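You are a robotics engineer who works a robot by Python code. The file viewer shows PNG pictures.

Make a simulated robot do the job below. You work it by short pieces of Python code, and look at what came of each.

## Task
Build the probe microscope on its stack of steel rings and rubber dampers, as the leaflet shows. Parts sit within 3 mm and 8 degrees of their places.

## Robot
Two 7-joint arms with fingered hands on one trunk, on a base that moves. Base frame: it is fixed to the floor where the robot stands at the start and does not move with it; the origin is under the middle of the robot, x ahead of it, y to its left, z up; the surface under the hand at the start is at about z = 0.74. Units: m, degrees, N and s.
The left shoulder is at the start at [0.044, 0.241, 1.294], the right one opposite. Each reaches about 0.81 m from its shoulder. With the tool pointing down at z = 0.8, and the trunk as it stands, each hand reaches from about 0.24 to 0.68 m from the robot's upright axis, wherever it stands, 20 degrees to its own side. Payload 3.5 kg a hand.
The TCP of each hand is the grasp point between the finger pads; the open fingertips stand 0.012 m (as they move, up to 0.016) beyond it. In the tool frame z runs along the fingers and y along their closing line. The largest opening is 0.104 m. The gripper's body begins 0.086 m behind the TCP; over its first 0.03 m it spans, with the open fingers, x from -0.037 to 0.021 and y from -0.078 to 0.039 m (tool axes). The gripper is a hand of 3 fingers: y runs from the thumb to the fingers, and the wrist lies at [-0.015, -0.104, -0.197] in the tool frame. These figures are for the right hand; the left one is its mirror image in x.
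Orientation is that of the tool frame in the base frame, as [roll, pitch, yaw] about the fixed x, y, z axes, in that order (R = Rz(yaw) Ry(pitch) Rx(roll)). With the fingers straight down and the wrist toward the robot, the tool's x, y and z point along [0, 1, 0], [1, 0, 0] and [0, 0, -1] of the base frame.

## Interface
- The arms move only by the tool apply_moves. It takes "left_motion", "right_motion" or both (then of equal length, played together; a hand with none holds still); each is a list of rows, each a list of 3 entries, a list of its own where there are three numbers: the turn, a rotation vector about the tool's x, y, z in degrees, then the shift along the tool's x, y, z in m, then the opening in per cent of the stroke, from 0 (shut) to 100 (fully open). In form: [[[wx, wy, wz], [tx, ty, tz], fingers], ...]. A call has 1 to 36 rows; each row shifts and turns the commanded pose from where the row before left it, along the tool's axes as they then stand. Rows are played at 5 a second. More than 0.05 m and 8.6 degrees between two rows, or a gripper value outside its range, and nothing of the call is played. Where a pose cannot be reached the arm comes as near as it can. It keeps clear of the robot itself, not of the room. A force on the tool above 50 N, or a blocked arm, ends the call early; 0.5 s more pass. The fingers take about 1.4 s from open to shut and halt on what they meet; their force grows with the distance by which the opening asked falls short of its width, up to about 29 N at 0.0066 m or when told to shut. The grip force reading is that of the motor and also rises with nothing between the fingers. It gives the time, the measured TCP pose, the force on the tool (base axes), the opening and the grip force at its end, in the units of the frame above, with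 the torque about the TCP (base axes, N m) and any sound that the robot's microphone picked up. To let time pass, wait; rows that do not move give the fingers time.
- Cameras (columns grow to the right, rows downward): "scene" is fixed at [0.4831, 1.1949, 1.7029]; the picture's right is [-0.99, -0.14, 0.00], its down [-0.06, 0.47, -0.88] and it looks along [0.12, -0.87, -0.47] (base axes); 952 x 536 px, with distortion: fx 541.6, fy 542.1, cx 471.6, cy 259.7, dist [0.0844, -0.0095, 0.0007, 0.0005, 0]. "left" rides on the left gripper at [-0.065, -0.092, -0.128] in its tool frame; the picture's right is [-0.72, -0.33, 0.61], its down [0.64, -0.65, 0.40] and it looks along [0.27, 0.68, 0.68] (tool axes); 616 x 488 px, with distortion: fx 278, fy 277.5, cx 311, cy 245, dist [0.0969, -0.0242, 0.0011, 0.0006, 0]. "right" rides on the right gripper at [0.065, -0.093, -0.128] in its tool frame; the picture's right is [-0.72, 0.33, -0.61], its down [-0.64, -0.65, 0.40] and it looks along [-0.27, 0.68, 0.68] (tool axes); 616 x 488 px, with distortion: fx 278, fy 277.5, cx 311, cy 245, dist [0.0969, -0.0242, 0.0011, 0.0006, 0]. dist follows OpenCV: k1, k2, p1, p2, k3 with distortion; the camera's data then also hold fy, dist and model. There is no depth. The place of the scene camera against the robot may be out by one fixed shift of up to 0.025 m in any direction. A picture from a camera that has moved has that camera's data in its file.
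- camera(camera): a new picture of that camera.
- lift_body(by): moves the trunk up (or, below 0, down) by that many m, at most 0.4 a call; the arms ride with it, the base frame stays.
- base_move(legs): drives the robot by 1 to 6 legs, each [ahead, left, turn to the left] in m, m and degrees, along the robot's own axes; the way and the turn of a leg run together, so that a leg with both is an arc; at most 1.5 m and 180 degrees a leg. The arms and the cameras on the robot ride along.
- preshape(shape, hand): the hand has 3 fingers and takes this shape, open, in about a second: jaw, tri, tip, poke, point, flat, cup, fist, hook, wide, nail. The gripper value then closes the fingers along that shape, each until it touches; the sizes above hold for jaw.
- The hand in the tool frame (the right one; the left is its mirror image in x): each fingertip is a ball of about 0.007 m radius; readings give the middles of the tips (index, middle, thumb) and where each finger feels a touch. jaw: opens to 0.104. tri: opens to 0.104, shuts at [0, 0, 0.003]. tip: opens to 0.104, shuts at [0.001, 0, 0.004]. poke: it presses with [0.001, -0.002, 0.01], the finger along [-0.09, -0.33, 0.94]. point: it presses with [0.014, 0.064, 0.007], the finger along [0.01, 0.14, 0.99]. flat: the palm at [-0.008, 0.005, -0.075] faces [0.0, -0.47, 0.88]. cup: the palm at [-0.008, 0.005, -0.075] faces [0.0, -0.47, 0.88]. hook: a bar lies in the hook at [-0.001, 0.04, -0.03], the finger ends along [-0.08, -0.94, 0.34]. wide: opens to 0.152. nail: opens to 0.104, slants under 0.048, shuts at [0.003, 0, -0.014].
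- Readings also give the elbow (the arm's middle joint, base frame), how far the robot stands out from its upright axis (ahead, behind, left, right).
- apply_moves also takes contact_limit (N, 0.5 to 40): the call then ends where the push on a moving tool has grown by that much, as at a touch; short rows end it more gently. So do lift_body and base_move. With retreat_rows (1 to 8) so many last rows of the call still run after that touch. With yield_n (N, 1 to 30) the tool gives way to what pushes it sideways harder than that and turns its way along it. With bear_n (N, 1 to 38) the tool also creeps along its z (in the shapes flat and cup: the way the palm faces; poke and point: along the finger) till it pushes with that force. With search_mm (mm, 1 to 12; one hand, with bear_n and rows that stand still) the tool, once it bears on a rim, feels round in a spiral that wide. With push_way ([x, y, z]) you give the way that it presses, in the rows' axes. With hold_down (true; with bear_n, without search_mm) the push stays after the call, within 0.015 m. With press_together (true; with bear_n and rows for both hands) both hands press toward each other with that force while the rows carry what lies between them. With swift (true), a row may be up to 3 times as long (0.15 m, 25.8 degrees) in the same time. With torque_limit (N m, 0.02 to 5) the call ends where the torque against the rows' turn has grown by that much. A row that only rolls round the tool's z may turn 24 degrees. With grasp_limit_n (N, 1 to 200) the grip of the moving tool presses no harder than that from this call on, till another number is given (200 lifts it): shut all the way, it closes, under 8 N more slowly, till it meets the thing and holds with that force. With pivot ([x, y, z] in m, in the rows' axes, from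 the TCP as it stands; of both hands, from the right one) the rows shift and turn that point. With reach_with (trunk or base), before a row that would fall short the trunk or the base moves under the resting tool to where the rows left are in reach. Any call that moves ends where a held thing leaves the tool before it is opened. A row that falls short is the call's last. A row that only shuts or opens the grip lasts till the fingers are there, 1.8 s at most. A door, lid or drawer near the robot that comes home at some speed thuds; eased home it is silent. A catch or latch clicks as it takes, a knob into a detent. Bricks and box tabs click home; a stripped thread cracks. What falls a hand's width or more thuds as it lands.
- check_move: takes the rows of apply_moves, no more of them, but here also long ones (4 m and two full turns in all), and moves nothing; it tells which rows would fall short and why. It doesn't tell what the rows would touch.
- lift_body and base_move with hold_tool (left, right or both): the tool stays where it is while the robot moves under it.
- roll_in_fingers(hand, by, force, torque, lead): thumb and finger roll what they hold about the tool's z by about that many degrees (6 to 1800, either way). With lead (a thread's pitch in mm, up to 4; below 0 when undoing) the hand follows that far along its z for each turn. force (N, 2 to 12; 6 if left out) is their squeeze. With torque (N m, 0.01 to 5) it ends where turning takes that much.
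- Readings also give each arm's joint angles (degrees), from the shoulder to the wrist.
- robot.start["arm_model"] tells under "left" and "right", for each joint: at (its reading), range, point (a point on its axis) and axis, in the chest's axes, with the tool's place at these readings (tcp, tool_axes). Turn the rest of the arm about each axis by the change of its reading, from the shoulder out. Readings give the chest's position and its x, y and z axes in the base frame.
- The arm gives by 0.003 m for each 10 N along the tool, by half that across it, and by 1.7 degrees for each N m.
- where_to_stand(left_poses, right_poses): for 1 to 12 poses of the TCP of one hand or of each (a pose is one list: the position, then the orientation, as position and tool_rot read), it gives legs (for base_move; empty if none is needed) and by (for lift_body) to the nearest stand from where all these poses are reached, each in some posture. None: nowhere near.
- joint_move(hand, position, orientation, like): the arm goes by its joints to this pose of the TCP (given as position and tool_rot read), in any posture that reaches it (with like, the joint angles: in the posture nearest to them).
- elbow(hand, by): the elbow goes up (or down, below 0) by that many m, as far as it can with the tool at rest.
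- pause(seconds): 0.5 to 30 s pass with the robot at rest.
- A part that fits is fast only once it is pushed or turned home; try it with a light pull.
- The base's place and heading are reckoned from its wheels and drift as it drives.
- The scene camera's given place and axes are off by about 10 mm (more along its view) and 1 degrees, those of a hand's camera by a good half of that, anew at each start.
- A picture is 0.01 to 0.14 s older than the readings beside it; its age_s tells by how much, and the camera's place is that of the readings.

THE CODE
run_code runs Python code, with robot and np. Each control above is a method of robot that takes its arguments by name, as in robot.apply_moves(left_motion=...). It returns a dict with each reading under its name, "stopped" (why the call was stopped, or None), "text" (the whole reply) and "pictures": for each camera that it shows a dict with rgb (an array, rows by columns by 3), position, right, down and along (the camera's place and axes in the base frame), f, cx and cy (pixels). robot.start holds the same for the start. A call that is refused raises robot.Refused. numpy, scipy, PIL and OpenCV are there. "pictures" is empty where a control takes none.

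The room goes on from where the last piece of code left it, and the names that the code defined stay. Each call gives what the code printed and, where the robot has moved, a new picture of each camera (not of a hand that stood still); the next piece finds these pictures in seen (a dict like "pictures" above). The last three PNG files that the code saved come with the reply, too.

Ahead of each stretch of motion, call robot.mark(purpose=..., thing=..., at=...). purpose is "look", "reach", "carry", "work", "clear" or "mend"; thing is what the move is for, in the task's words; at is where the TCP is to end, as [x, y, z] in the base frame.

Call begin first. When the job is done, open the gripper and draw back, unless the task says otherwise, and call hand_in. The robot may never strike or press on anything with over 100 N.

Request:
begin()

```text
The code runs in /workdir/runs/start0.
time_s: 0.0
left_position: [0.3999, 0.0868, 1.028]
left_tool_rot: [-179.9, 0.1, 90.0]
left_force: [-0.2, -0.3, -0.6]
left_moment: [0.0, 0.0, 0.01]
left_opening: 0.1038
left_finger_force: 0.0
left_shape: jaw
left_fingertips: [[-0.0056, 0.0581, 0.0032], [0.0118, 0.0588, 0.0037], [0.0, -0.0597, 0.0021]]
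left_joint angles: [22.3, 0.8, -33.0, 130.5, -10.2, -114.0, 27.6]
left_elbow: [0.1611, 0.2283, 1.0132]
right_position: [0.4584, -0.2018, 0.987]
right_tool_rot: [-180.0, 0.0, 90.1]
right_force: [0.3, -0.2, 0.6]
right_moment: [-0.02, 0.01, 0.01]
right_opening: 0.1035
right_finger_force: 0.0
right_shape: jaw
right_fingertips: [[0.006, 0.058, 0.0031], [-0.0107, 0.0586, 0.004], [-0.0001, -0.0593, 0.0019]]
right_joint angles: [25.8, 30.0, -27.7, 122.5, 17.9, -93.8, 37.6]
right_elbow: [0.1672, -0.3767, 1.0556]
trunk travel left (down, up): [-0.389, 0.365]
robot x, y, heading: [0.004, 0.0024, -0.1]
stands out: [0.535, 0.24, 0.304, 0.452]
chest position: [0.0246, -0.0002, 1.2947]
chest axes: [[0.9977, 0.0, -0.0671], [0.0, 1.0, 0.0], [0.0671, 0.0, 0.9977]]
at 0 s; pictures: scene, right, left
```

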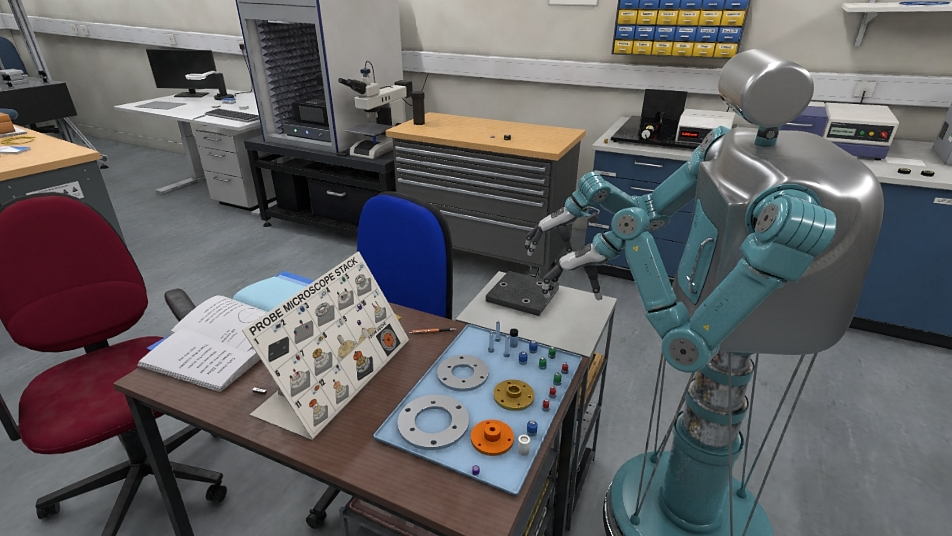

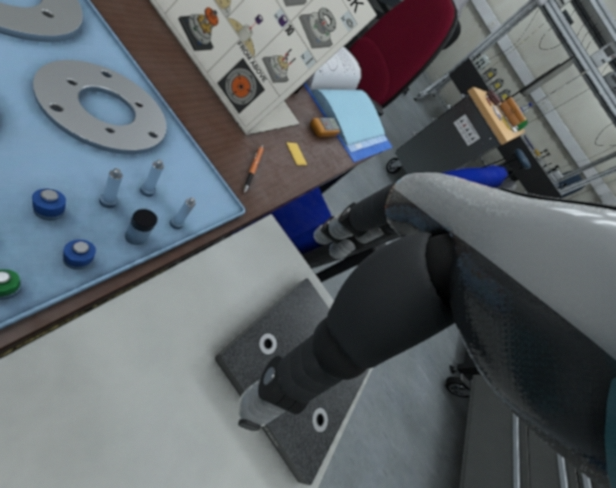

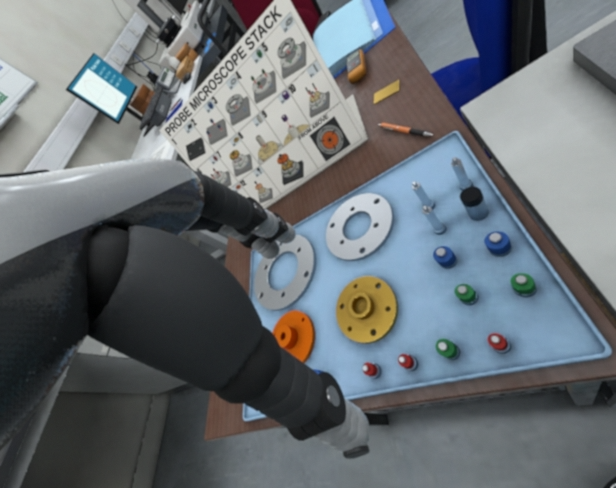

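```python
from PIL import Image
import cv2, os
S=robot.start
print(S.keys())
for k,v in S['pictures'].items():
    print(k,{a:(b if a!='rgb' else b.shape) for a,b in v.items()})
print(S['arm_model'])
def crop(p,box,s,name):
    im=Image.fromarray(p['rgb'] if isinstance(p,dict) else p).crop(box)
    im=im.resize((int(im.width*s),int(im.height*s)),Image.LANCZOS); im.save(name); return im
P=S['pictures']
crop(P['scene'],(230,240,420,450),6,'a.png')
crop(P['scene'],(360,260,620,510),5,'b.png')
crop(P['left'],(150,0,390,220),5,'c.png')
```

```text
dict_keys(['stopped', 'text', 'time_s', 'left_position', 'left_tool_rot', 'left_force', 'left_moment', 'left_opening', 'left_finger_force', 'left_shape', 'left_fingertips', 'left_joint angles', 'left_elbow', 'right_position', 'right_tool_rot', 'right_force', 'right_moment', 'right_opening', 'right_finger_force', 'right_shape', 'right_fingertips', 'right_joint angles', 'right_elbow', 'trunk travel left (down, up)', 'robot x, y, heading', 'stands out', 'chest position', 'chest axes', 'pictures', 'arm_model'])
scene {'position': array([0.4831, 1.1949, 1.7029]), 'right': array([-0.9905, -0.1376,  0.    ]), 'down': array([-0.0646,  0.465 , -0.8829]), 'along': array([ 0.1215, -0.8745, -0.4695]), 'f': 541.6, 'cx': 471.6, 'cy': 259.7, 'fy': 542.1, 'dist': array([ 0.0844, -0.0095,  0.0007,  0.0005,  0.    ]), 'model': 'radial', 'age_s': 0.066, 'rgb': (536, 952, 3)}
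right {'position': array([ 0.3688, -0.1375,  1.1152]), 'right': array([ 0.3257, -0.7192,  0.6138]), 'down': array([-0.6528, -0.6406, -0.4042]), 'along': array([ 0.6839, -0.269 , -0.6782]), 'f': 278.0, 'cx': 311.0, 'cy': 245.0, 'fy': 277.5, 'dist': array([ 0.0969, -0.0242,  0.0011,  0.0006,  0.    ]), 'model': 'radial', 'age_s': 0.038, 'rgb': (488, 616, 3)}
left {'position': array([0.3095, 0.0212, 1.1559]), 'right': array([-0.3256, -0.7203, -0.6124]), 'down': array([-0.6546,  0.6392, -0.4037]), 'along': array([ 0.6822,  0.2695, -0.6797]), 'f': 278.0, 'cx': 311.0, 'cy': 245.0, 'fy': 277.5, 'dist': array([ 0.0969, -0.0242,  0.0011,  0.0006,  0.    ]), 'model': 'radial', 'age_s': 0.036, 'rgb': (488, 616, 3)}
{'left': {'at': [22.31, 0.83, -32.97, 130.5, -10.19, -114.03, 27.6], 'range': [[-66.0, 170.0], [-23.0, 147.0], [-147.0, 147.0], [2.0, 144.0], [-164.0, 164.0], [-115.0, 115.0], [-172.0, 172.0]], 'point': [[0.02, 0.1735, 0.0], [0.02, 0.2405, 0.0], [0.0543, 0.2418, -0.0837], [0.1569, 0.2292, -0.2701], [0.2105, 0.1817, -0.2098], [0.276, 0.1016, -0.0513], [0.312, 0.1016, -0.0929]], 'axis': [[0.0, -1.0, 0.0], [0.9251, 0.0, 0.3796], [-0.3796, -0.0144, 0.925], [-0.4989, -0.8389, -0.2178], [-0.3459, 0.4231, -0.8375], [-0.3504, -0.8862, -0.3031], [-0.6541, -0.0001, 0.7564]], 'slides': [False, False, False, False, False, False, False], 'tcp': [0.3934, 0.0865, -0.2411], 'tool_axes': [[-0.0001, 1.0, 0.0], [0.9977, 0.0001, 0.0671], [0.0671, 0.0, -0.9977]]}, 'right': {'at': [25.81, 30.02, -27.73, 122.51, 17.91, -93.79, 37.59], 'range': [[-66.0, 170.0], [-23.0, 147.0], [-147.0, 147.0], [2.0, 144.0], [-164.0, 164.0], [-115.0, 115.0], [-172.0, 172.0]], 'point': [[0.02, -0.1735, 0.0], [0.02, -0.2405, 0.0], [0.0541, -0.2858, -0.0705], [0.1595, -0.3798, -0.2301], [0.2319, -0.3315, -0.1957],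 [0.337, -0.2163, -0.0883], [0.3729, -0.2163, -0.1299]], 'axis': [[0.0, -1.0, 0.0], [-0.9003, 0.0, -0.4353], [0.377, -0.5003, -0.7795], [0.2262, -0.7664, 0.6012], [0.5549, 0.6087, 0.5672], [0.4614, -0.7924, 0.399], [0.6541, -0.0001, -0.7564]], 'slides': [False, False, False, False, False, False, False], 'tcp': [0.4544, -0.2012, -0.2781], 'tool_axes': [[0.0, 1.0, 0.0], [0.9977, 0.0, 0.0672], [0.0672, 0.0, -0.9977]]}}
at 0 s; pictures: a.png, b.png, c.png
```

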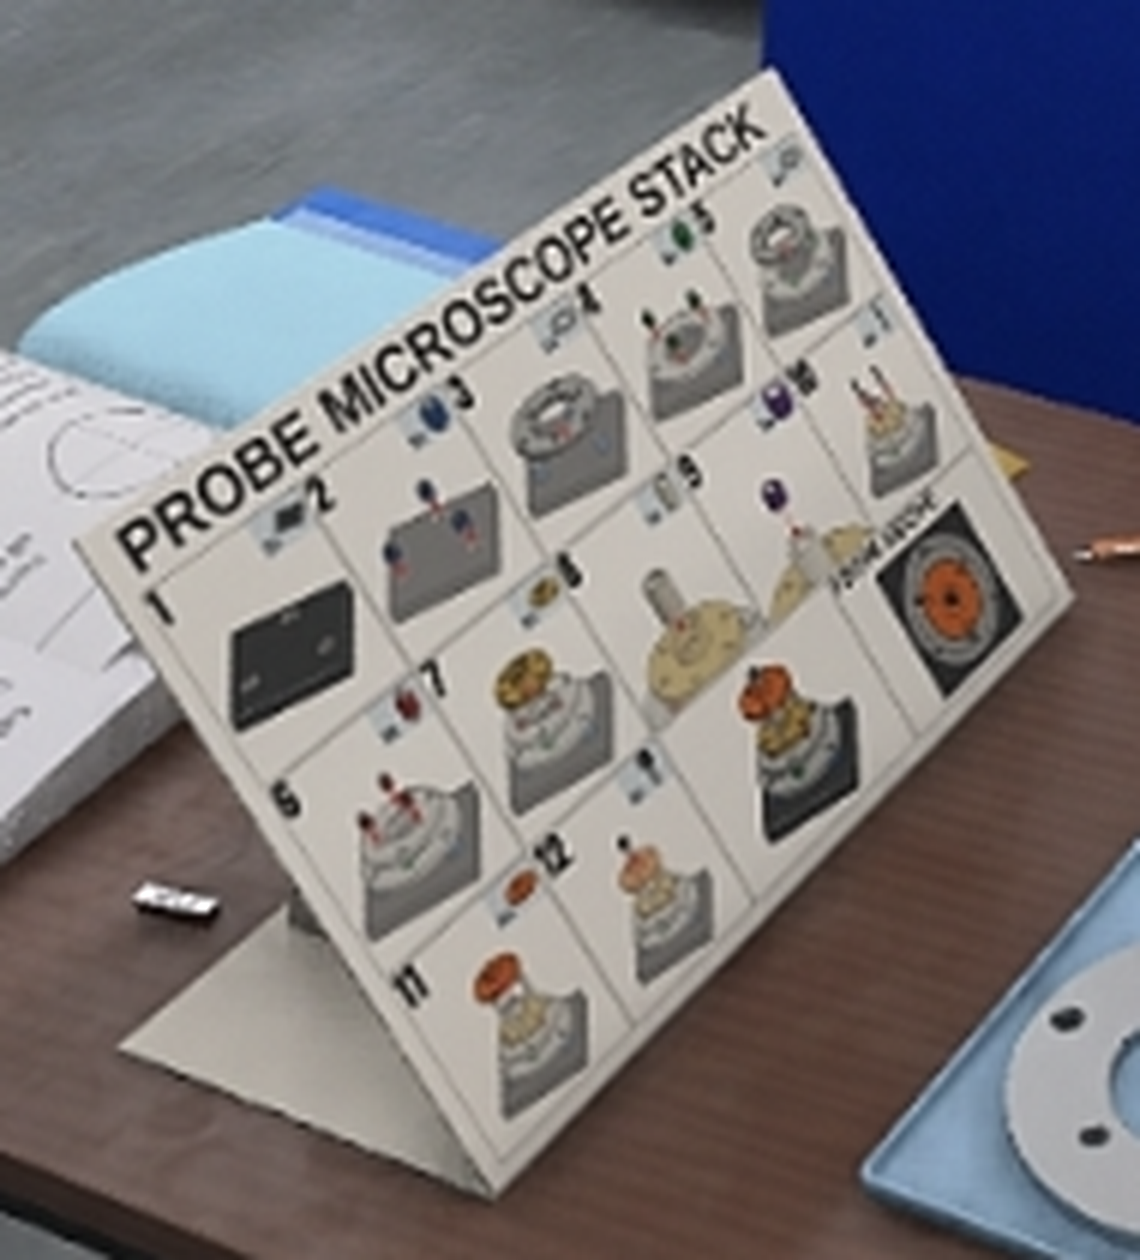

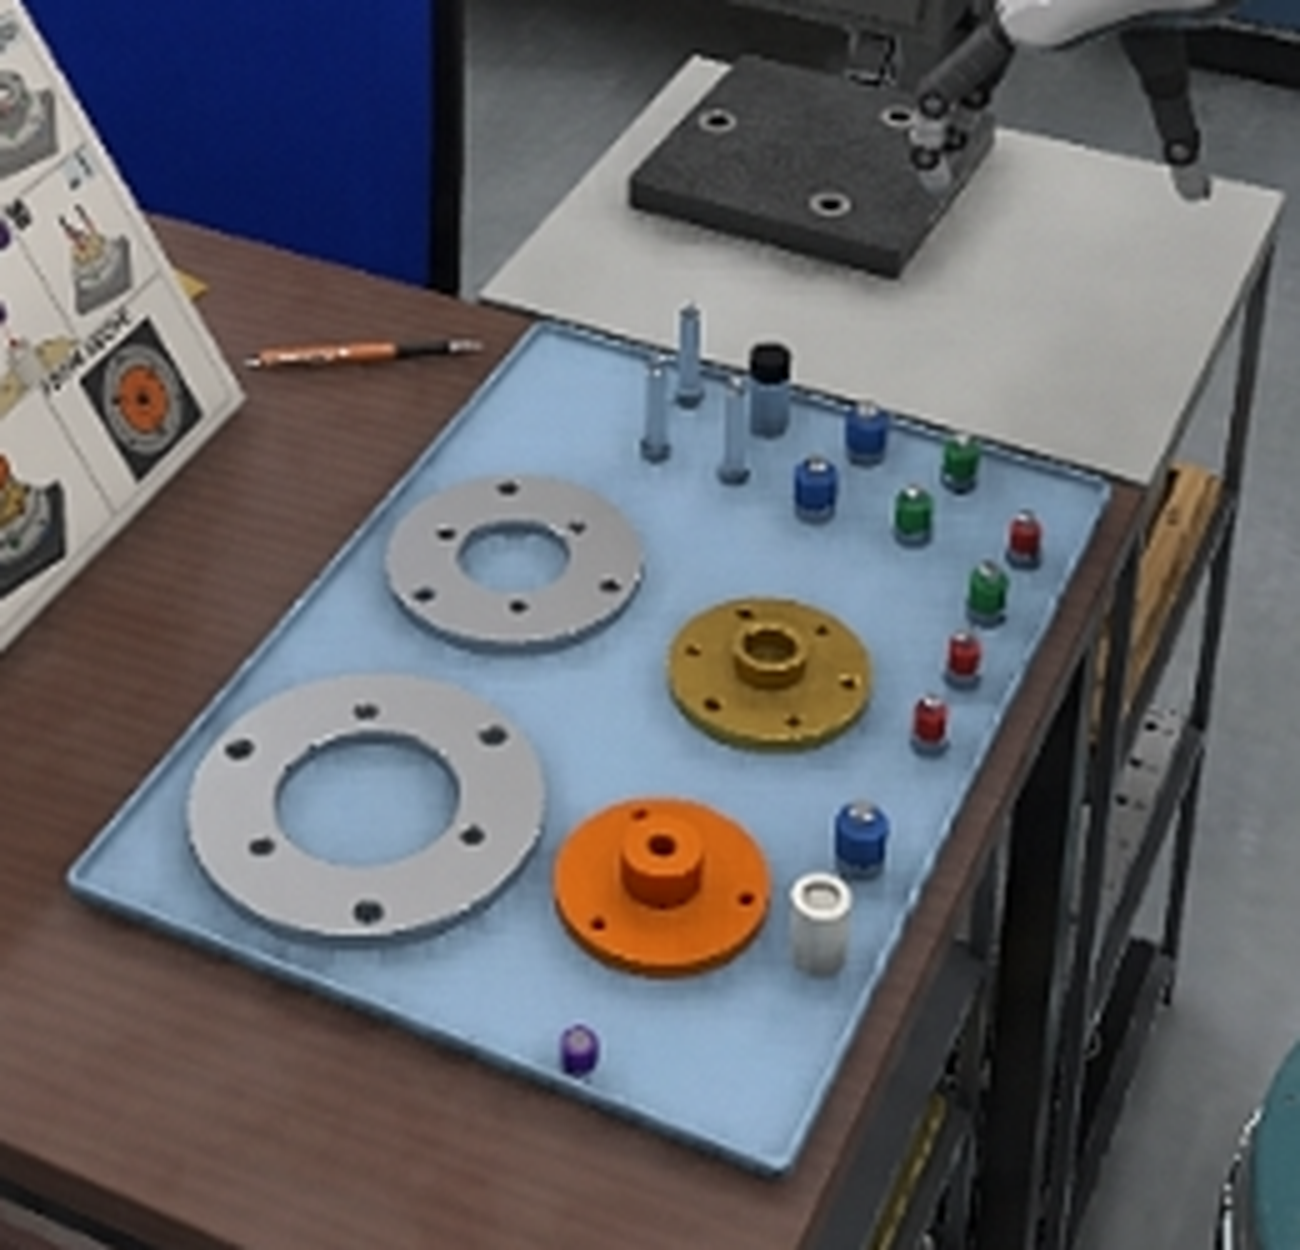

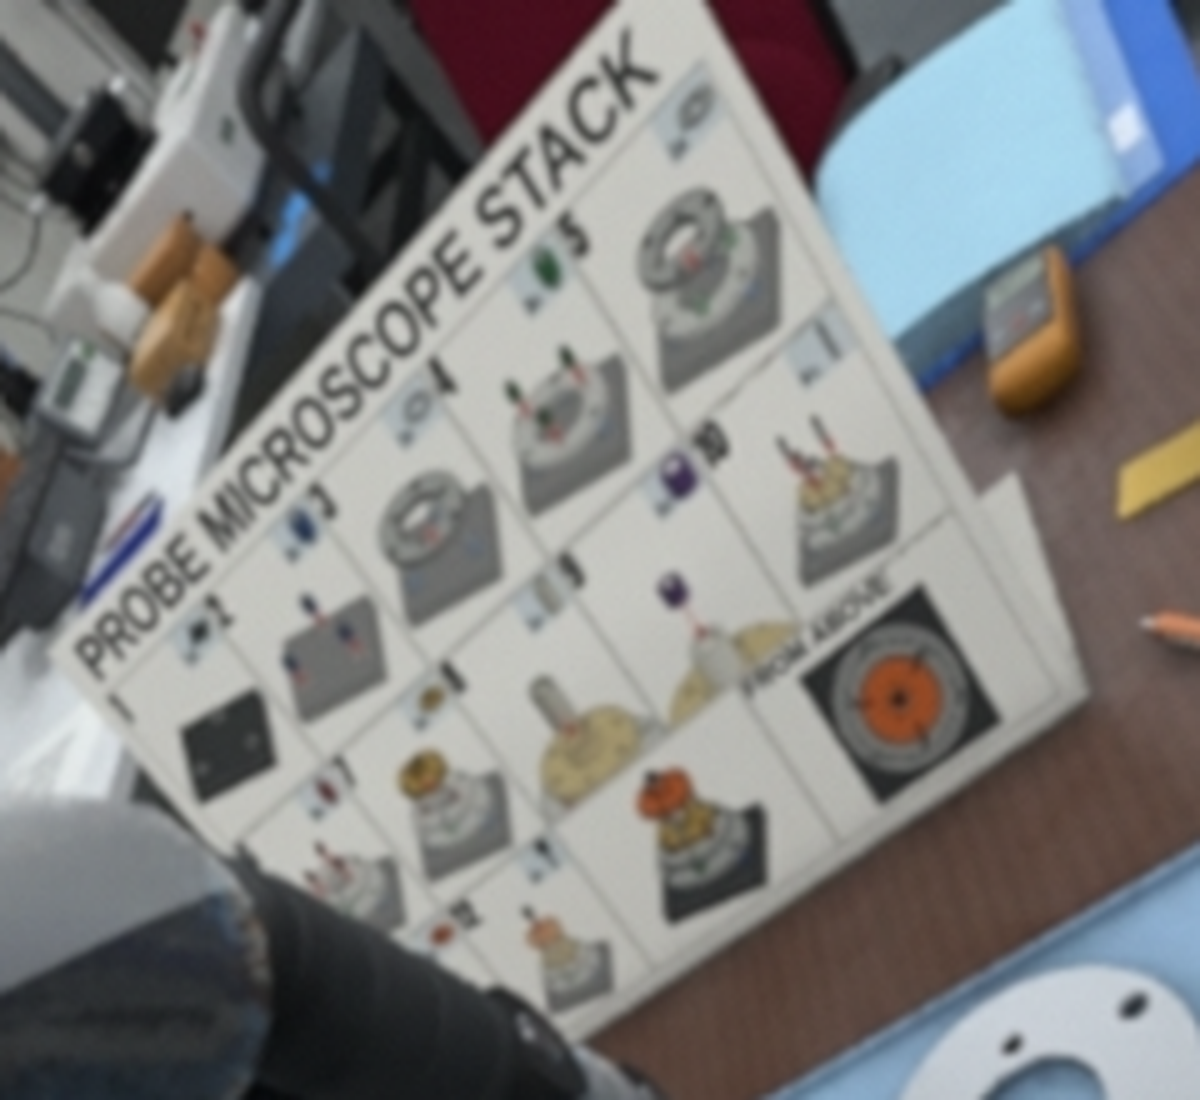

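```python
from scipy.spatial.transform import Rotation as Rot
from scipy.optimize import least_squares
np.set_printoptions(precision=4,suppress=True,linewidth=160)
def Kof(p): return np.array([[p['f'],0,p['cx']],[0,p['fy'],p['cy']],[0,0,1.]])
def Rc(p):
    R=np.array([p['right'],p['down'],p['along']],float)
    u,s,vt=np.linalg.svd(R); return u@vt
def proj(p,X):
    X=np.atleast_2d(np.array(X,float)); c=(X-p['position'])@Rc(p).T
    x=c[:,0]/c[:,2]; y=c[:,1]/c[:,2]; k1,k2,p1,p2,k3=p['dist']; r2=x*x+y*y
    f=1+k1*r2+k2*r2**2+k3*r2**3
    xd=x*f+2*p1*x*y+p2*(r2+2*x*x); yd=y*f+p1*(r2+2*y*y)+2*p2*x*y
    return np.stack([p['f']*xd+p['cx'],p['fy']*yd+p['cy']],1)
def ray(p,uv):
    uv=np.array(uv,float).reshape(-1,1,2)
    n=cv2.undistortPointsIter(uv,Kof(p),np.array(p['dist'],float),None,None,(3,50,1e-10)).reshape(-1,2)
    d=np.c_[n,np.ones(len(n))]@Rc(p); return d/np.linalg.norm(d,axis=1)[:,None]
def onz(p,uv,z):
    d=ray(p,uv); t=(z-p['position'][2])/d[:,2]; return p['position']+d*t[:,None]
def tri(obs):
    A=np.zeros((3,3));b=np.zeros(3)
    for p,uv in obs:
        d=ray(p,uv)[0]; M=np.eye(3)-np.outer(d,d); A+=M; b+=M@p['position']
    X=np.linalg.solve(A,b); return X,[np.round(proj(p,X)[0]-uv,1) for p,uv in obs]
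def ortho(p,x0,x1,y0,y1,z,res,name=None):
    # image up = +x, image left = +y
    xs=np.arange(x1,x0,-res); ys=np.arange(y1,y0,-res)
    X,Y=np.meshgrid(xs,ys,indexing='ij'); uv=proj(p,np.c_[X.ravel(),Y.ravel(),np.full(X.size,z)]).astype(np.float32)
    im=cv2.remap(p['rgb'],uv[:,0].reshape(X.shape),uv[:,1].reshape(X.shape),cv2.INTER_CUBIC)
    if name: Image.fromarray(im).save(name)
    return im
sc=P['scene']
src=np.float32([[230+78/6,240+545/6],[230+773/6,240+68/6],[230+1075/6,240+598/6],[230+497/6,240+1198/6]])-0.5
H=cv2.getPerspectiveTransform(src,np.float32([[0,0],[1500,0],[1500,1050],[0,1050]]))
Image.fromarray(cv2.warpPerspective(sc['rgb'],H,(1500,1050),flags=cv2.INTER_LANCZOS4)).save('a.png')
crop(P['left'],(240,120,616,420),4,'b.png')
crop(P['right'],(0,0,400,488),3,'c.png')
print(tri([(sc,(464.0,381.3)),(P['left'],(362,250))]))
```

```text
(array([0.6457, 0.0959, 0.7382]), [array([3.9, 3.8]), array([-2.6, -7. ])])
at 0 s; pictures: a.png, b.png, c.png
```

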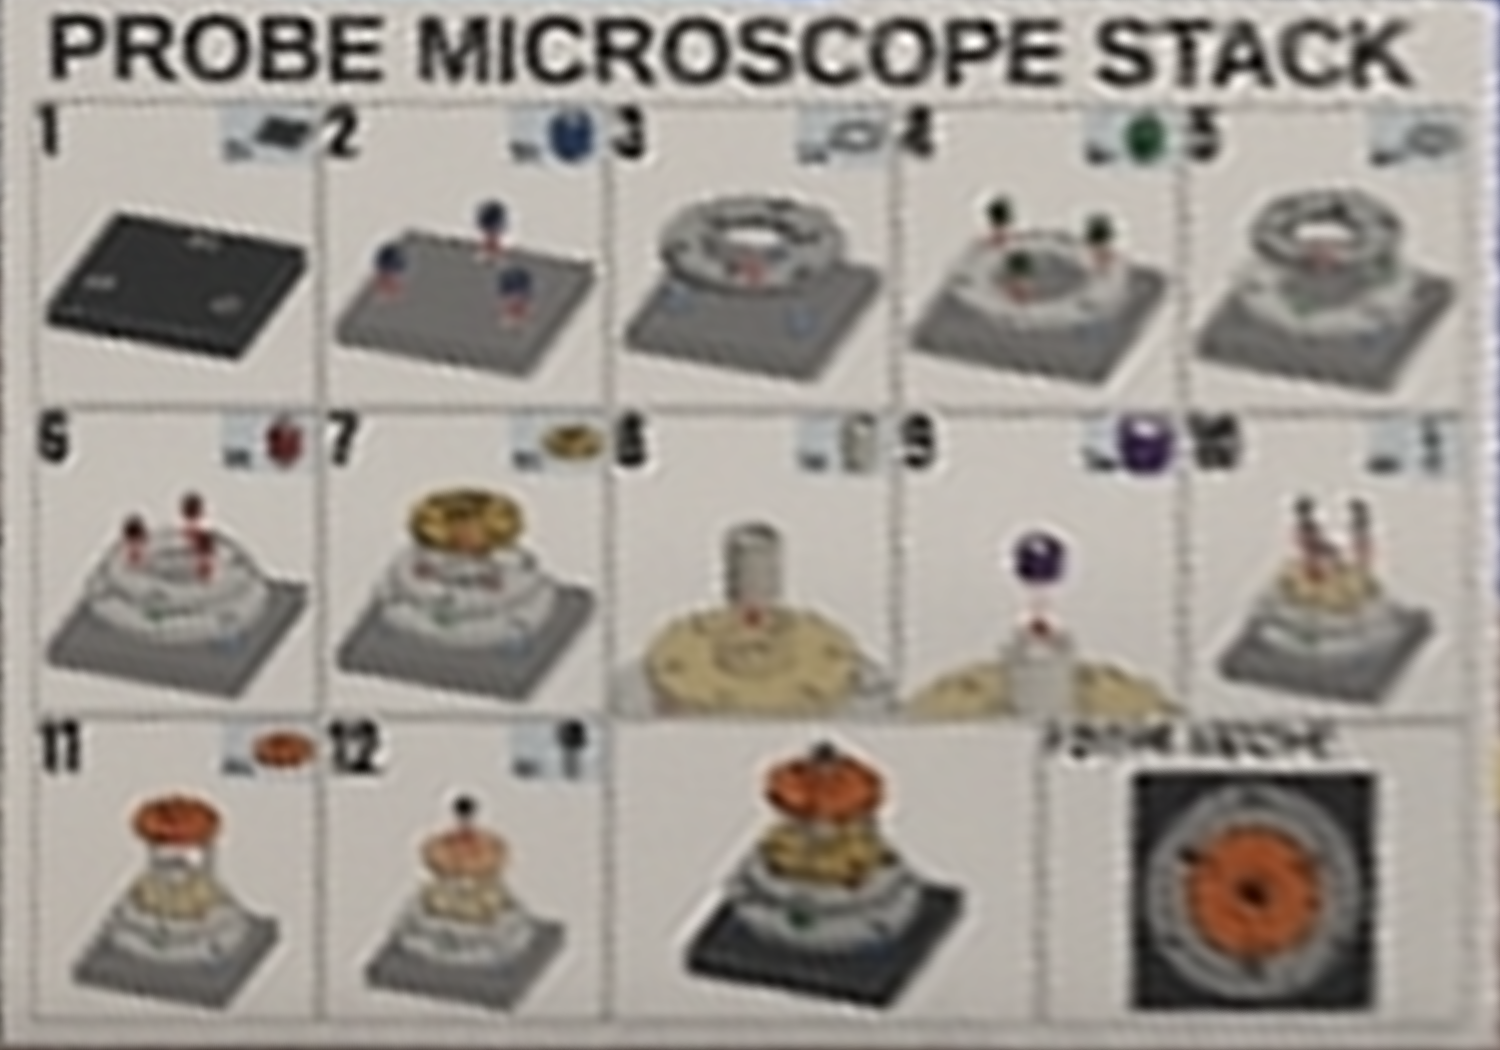

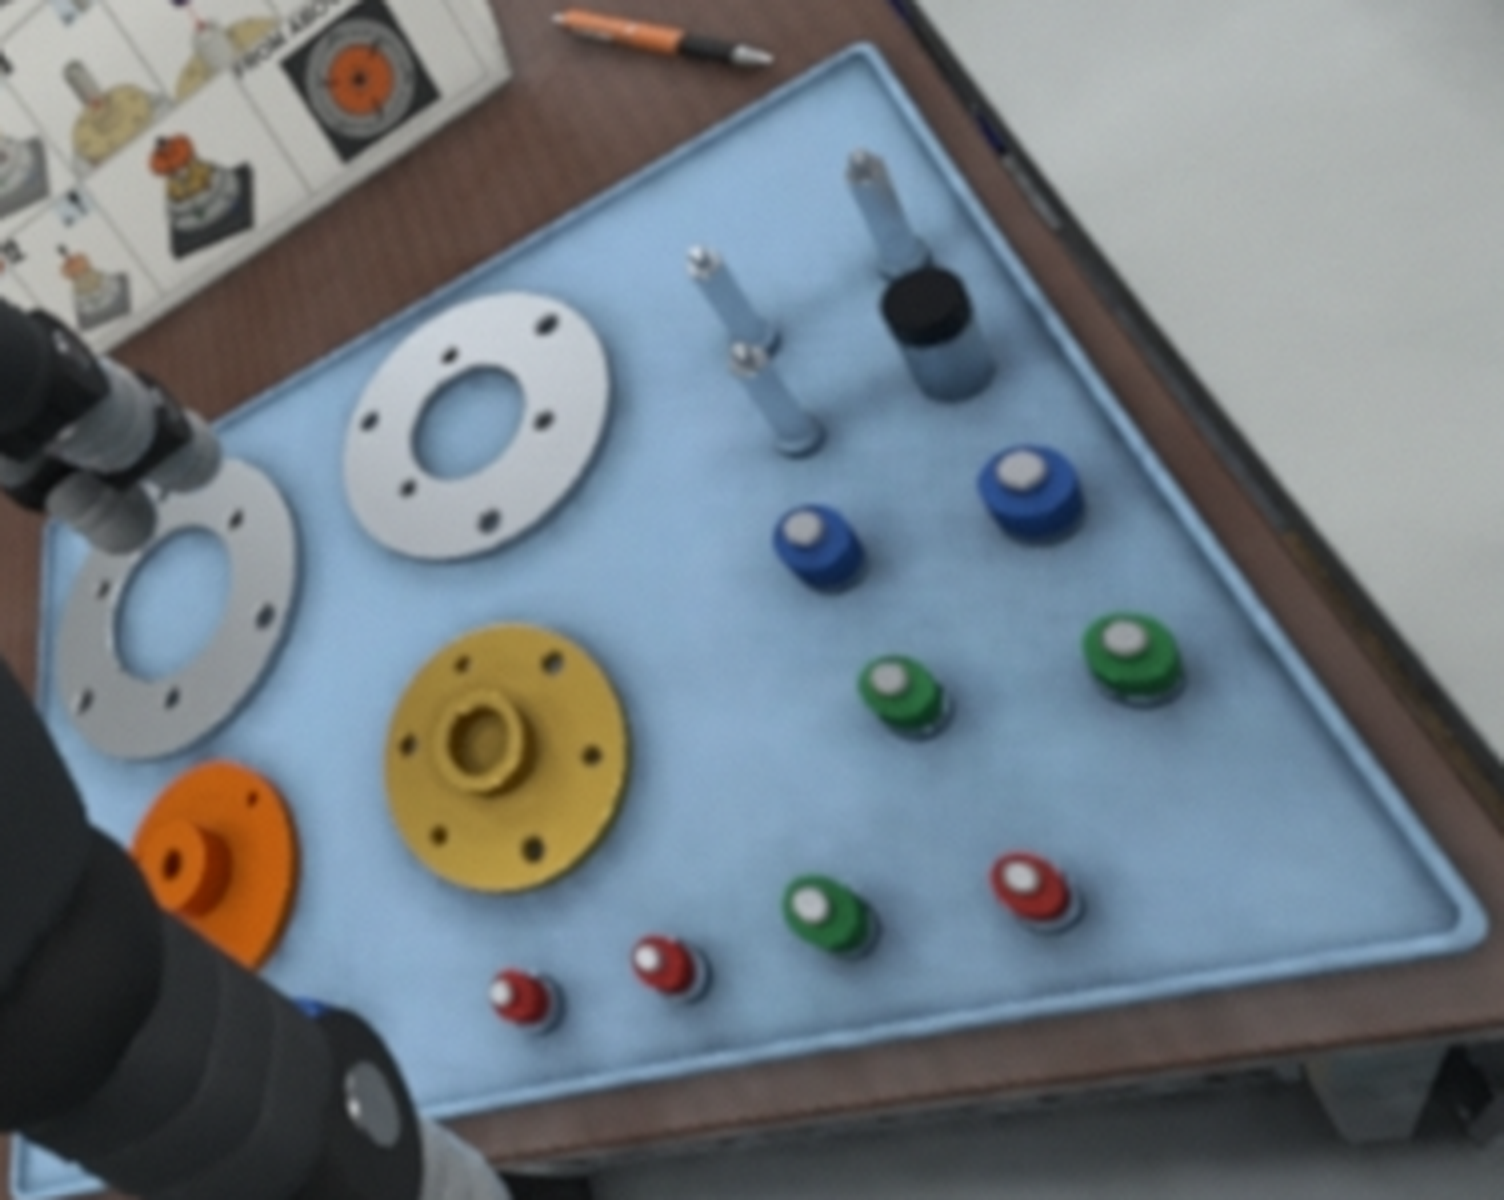

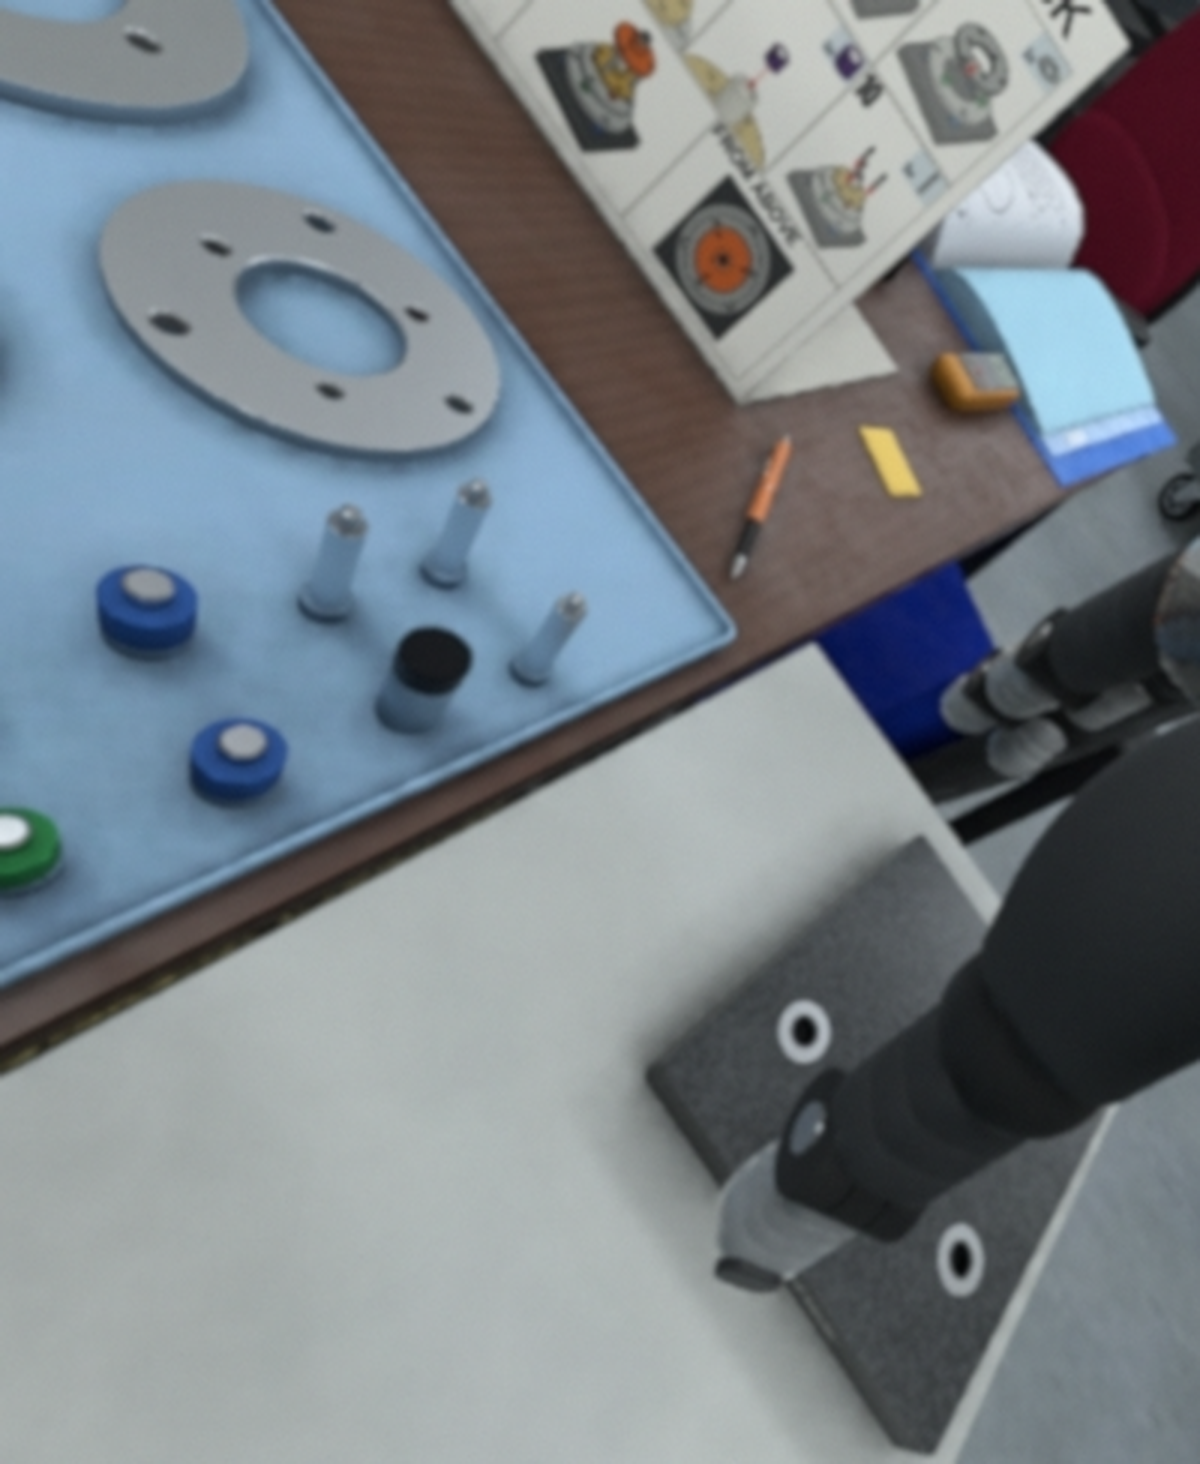

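```python
def snap(cam,n=1):
    ims=[];
    for i in range(n):
        r=robot.camera(camera=cam); p=r['pictures'][cam]; ims.append(p['rgb'].astype(np.float32))
    p=dict(p); p['rgb']=np.clip(np.mean(ims,0)+0.5,0,255).astype(np.uint8); p['std']=float(np.std(ims,0).mean()); return p
r=robot.camera(camera='scene'); print(r.keys()); print(r['text'])
A0={c:snap(c,6) for c in ['scene','left','right']}
for c in A0: print(c,A0[c]['std'],A0[c]['position'])
ims=[ortho(A0[c],0.28,0.80,-0.45,0.50,0.745,0.0006) for c in ['scene','left','right']]
for im,n in zip(ims,'abc'): Image.fromarray(im).save(n+'.png')
```

```text
dict_keys(['stopped', 'text', 'taken', 'pictures'])
taken
scene 0.6625880002975464 [0.4831 1.1949 1.7029]
left 3.4119980335235596 [0.3095 0.0212 1.1559]
right 3.873067855834961 [ 0.3688 -0.1375  1.1152]
at 0 s; pictures: a.png, b.png, c.png
```

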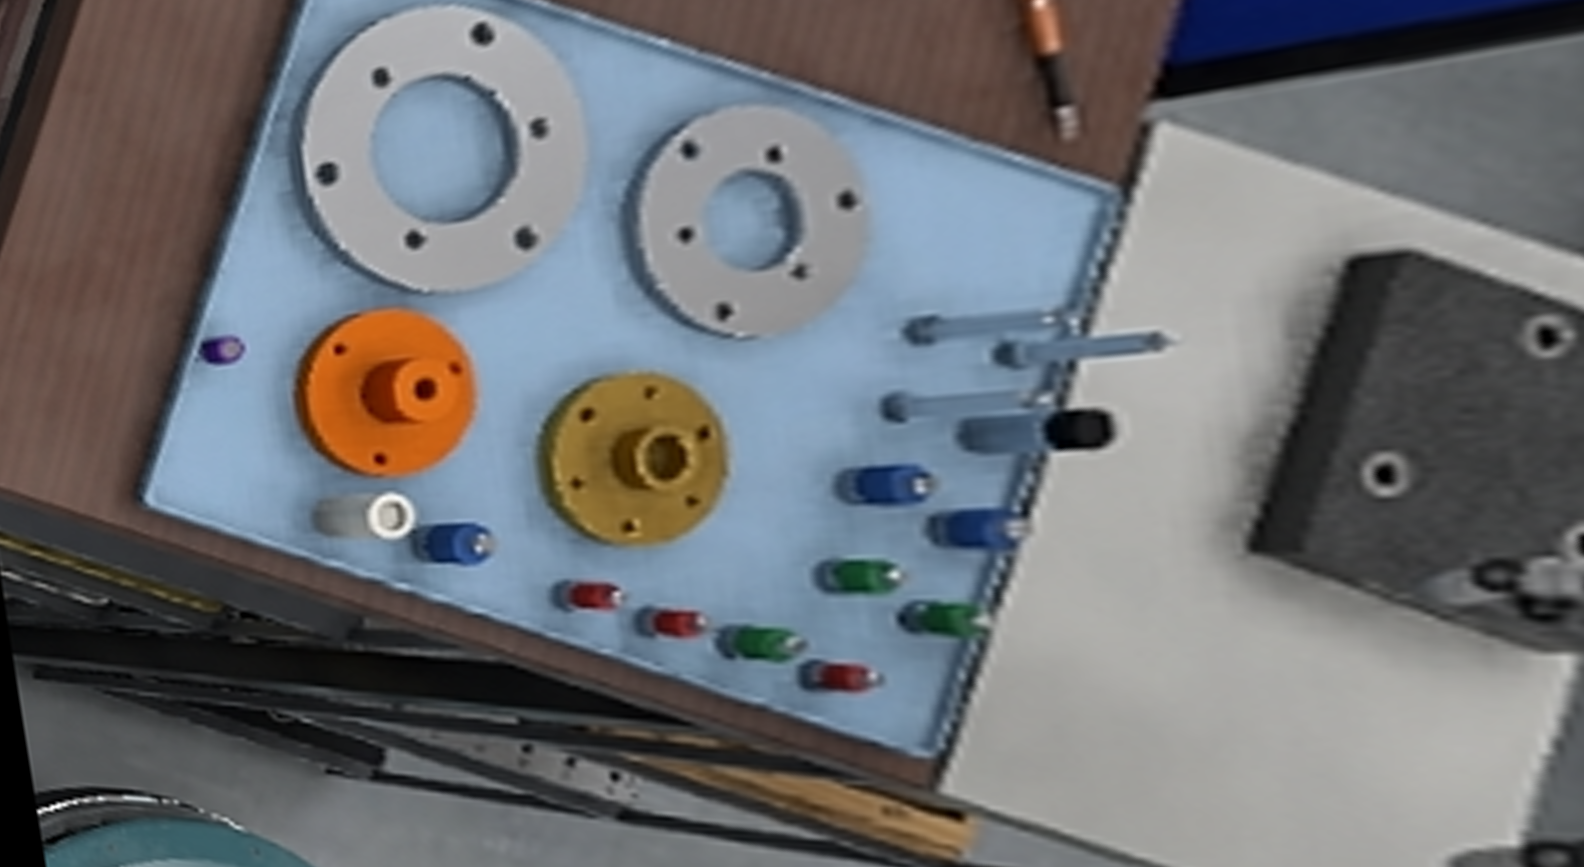

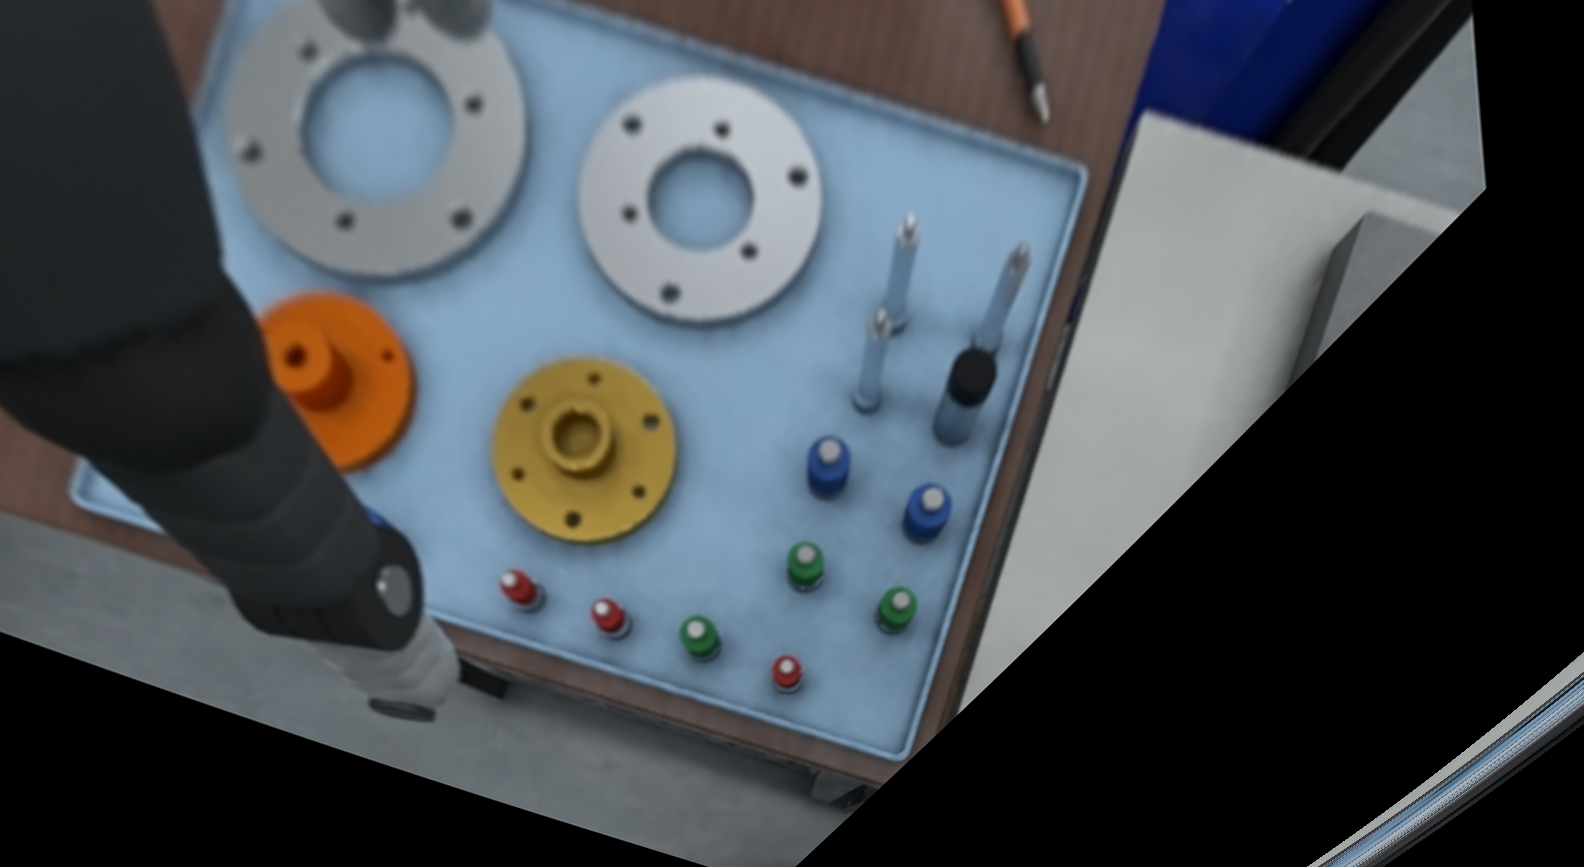

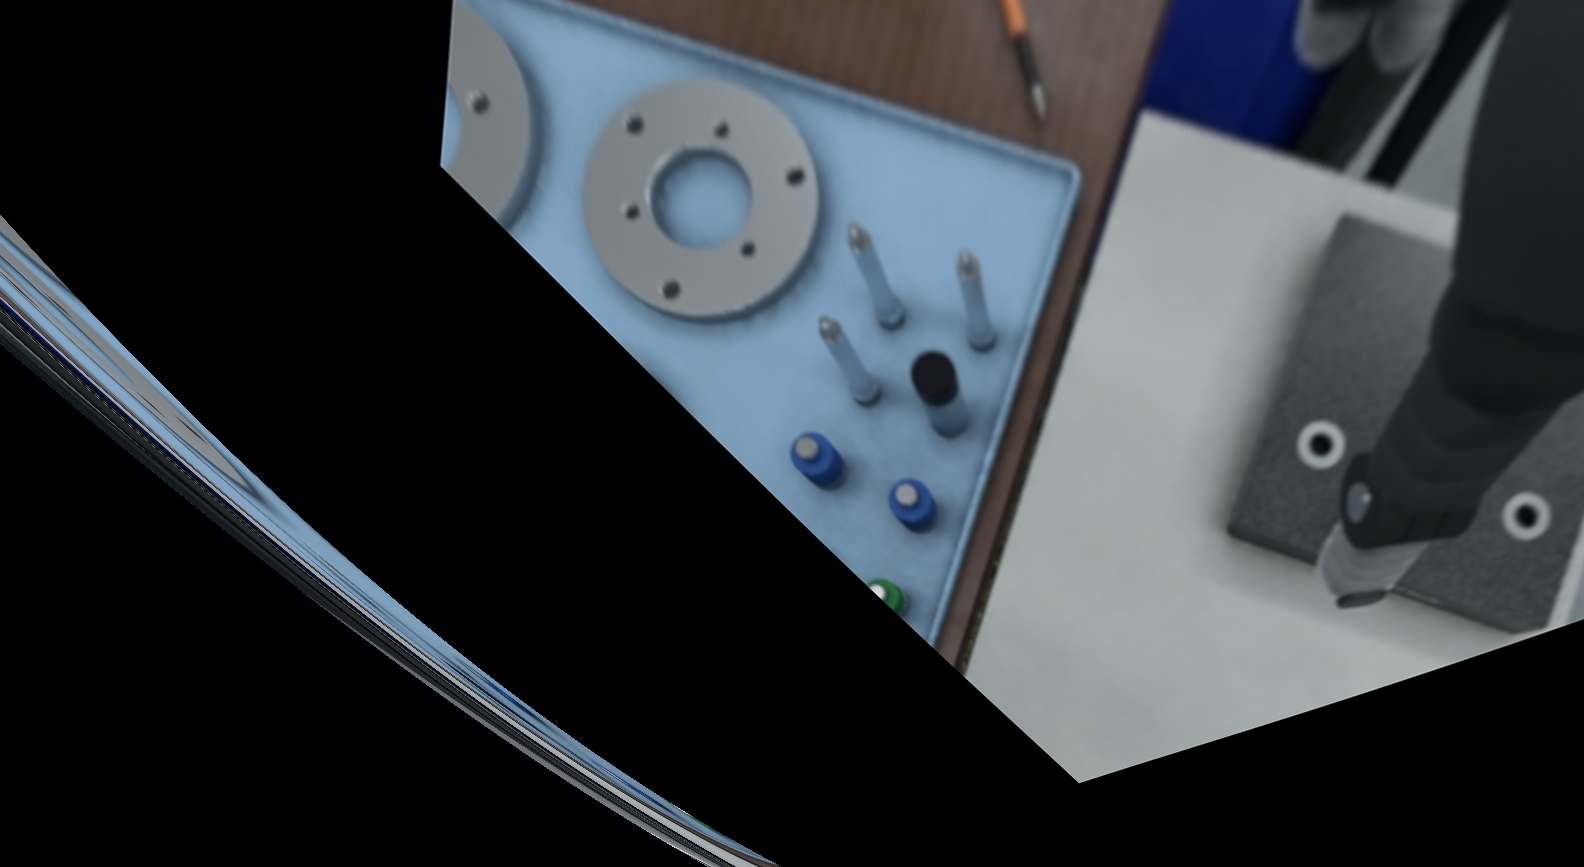

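```python
A0={c:snap(c,16) for c in ['scene','left','right']}
crop(A0['scene'],(480,312,580,420),12,'a.png')
crop(A0['scene'],(460,400,560,490),12,'b.png')
crop(A0['left'],(395,145,555,365),6,'c.png')
```

```text
at 0 s; pictures: a.png, b.png, c.png
```

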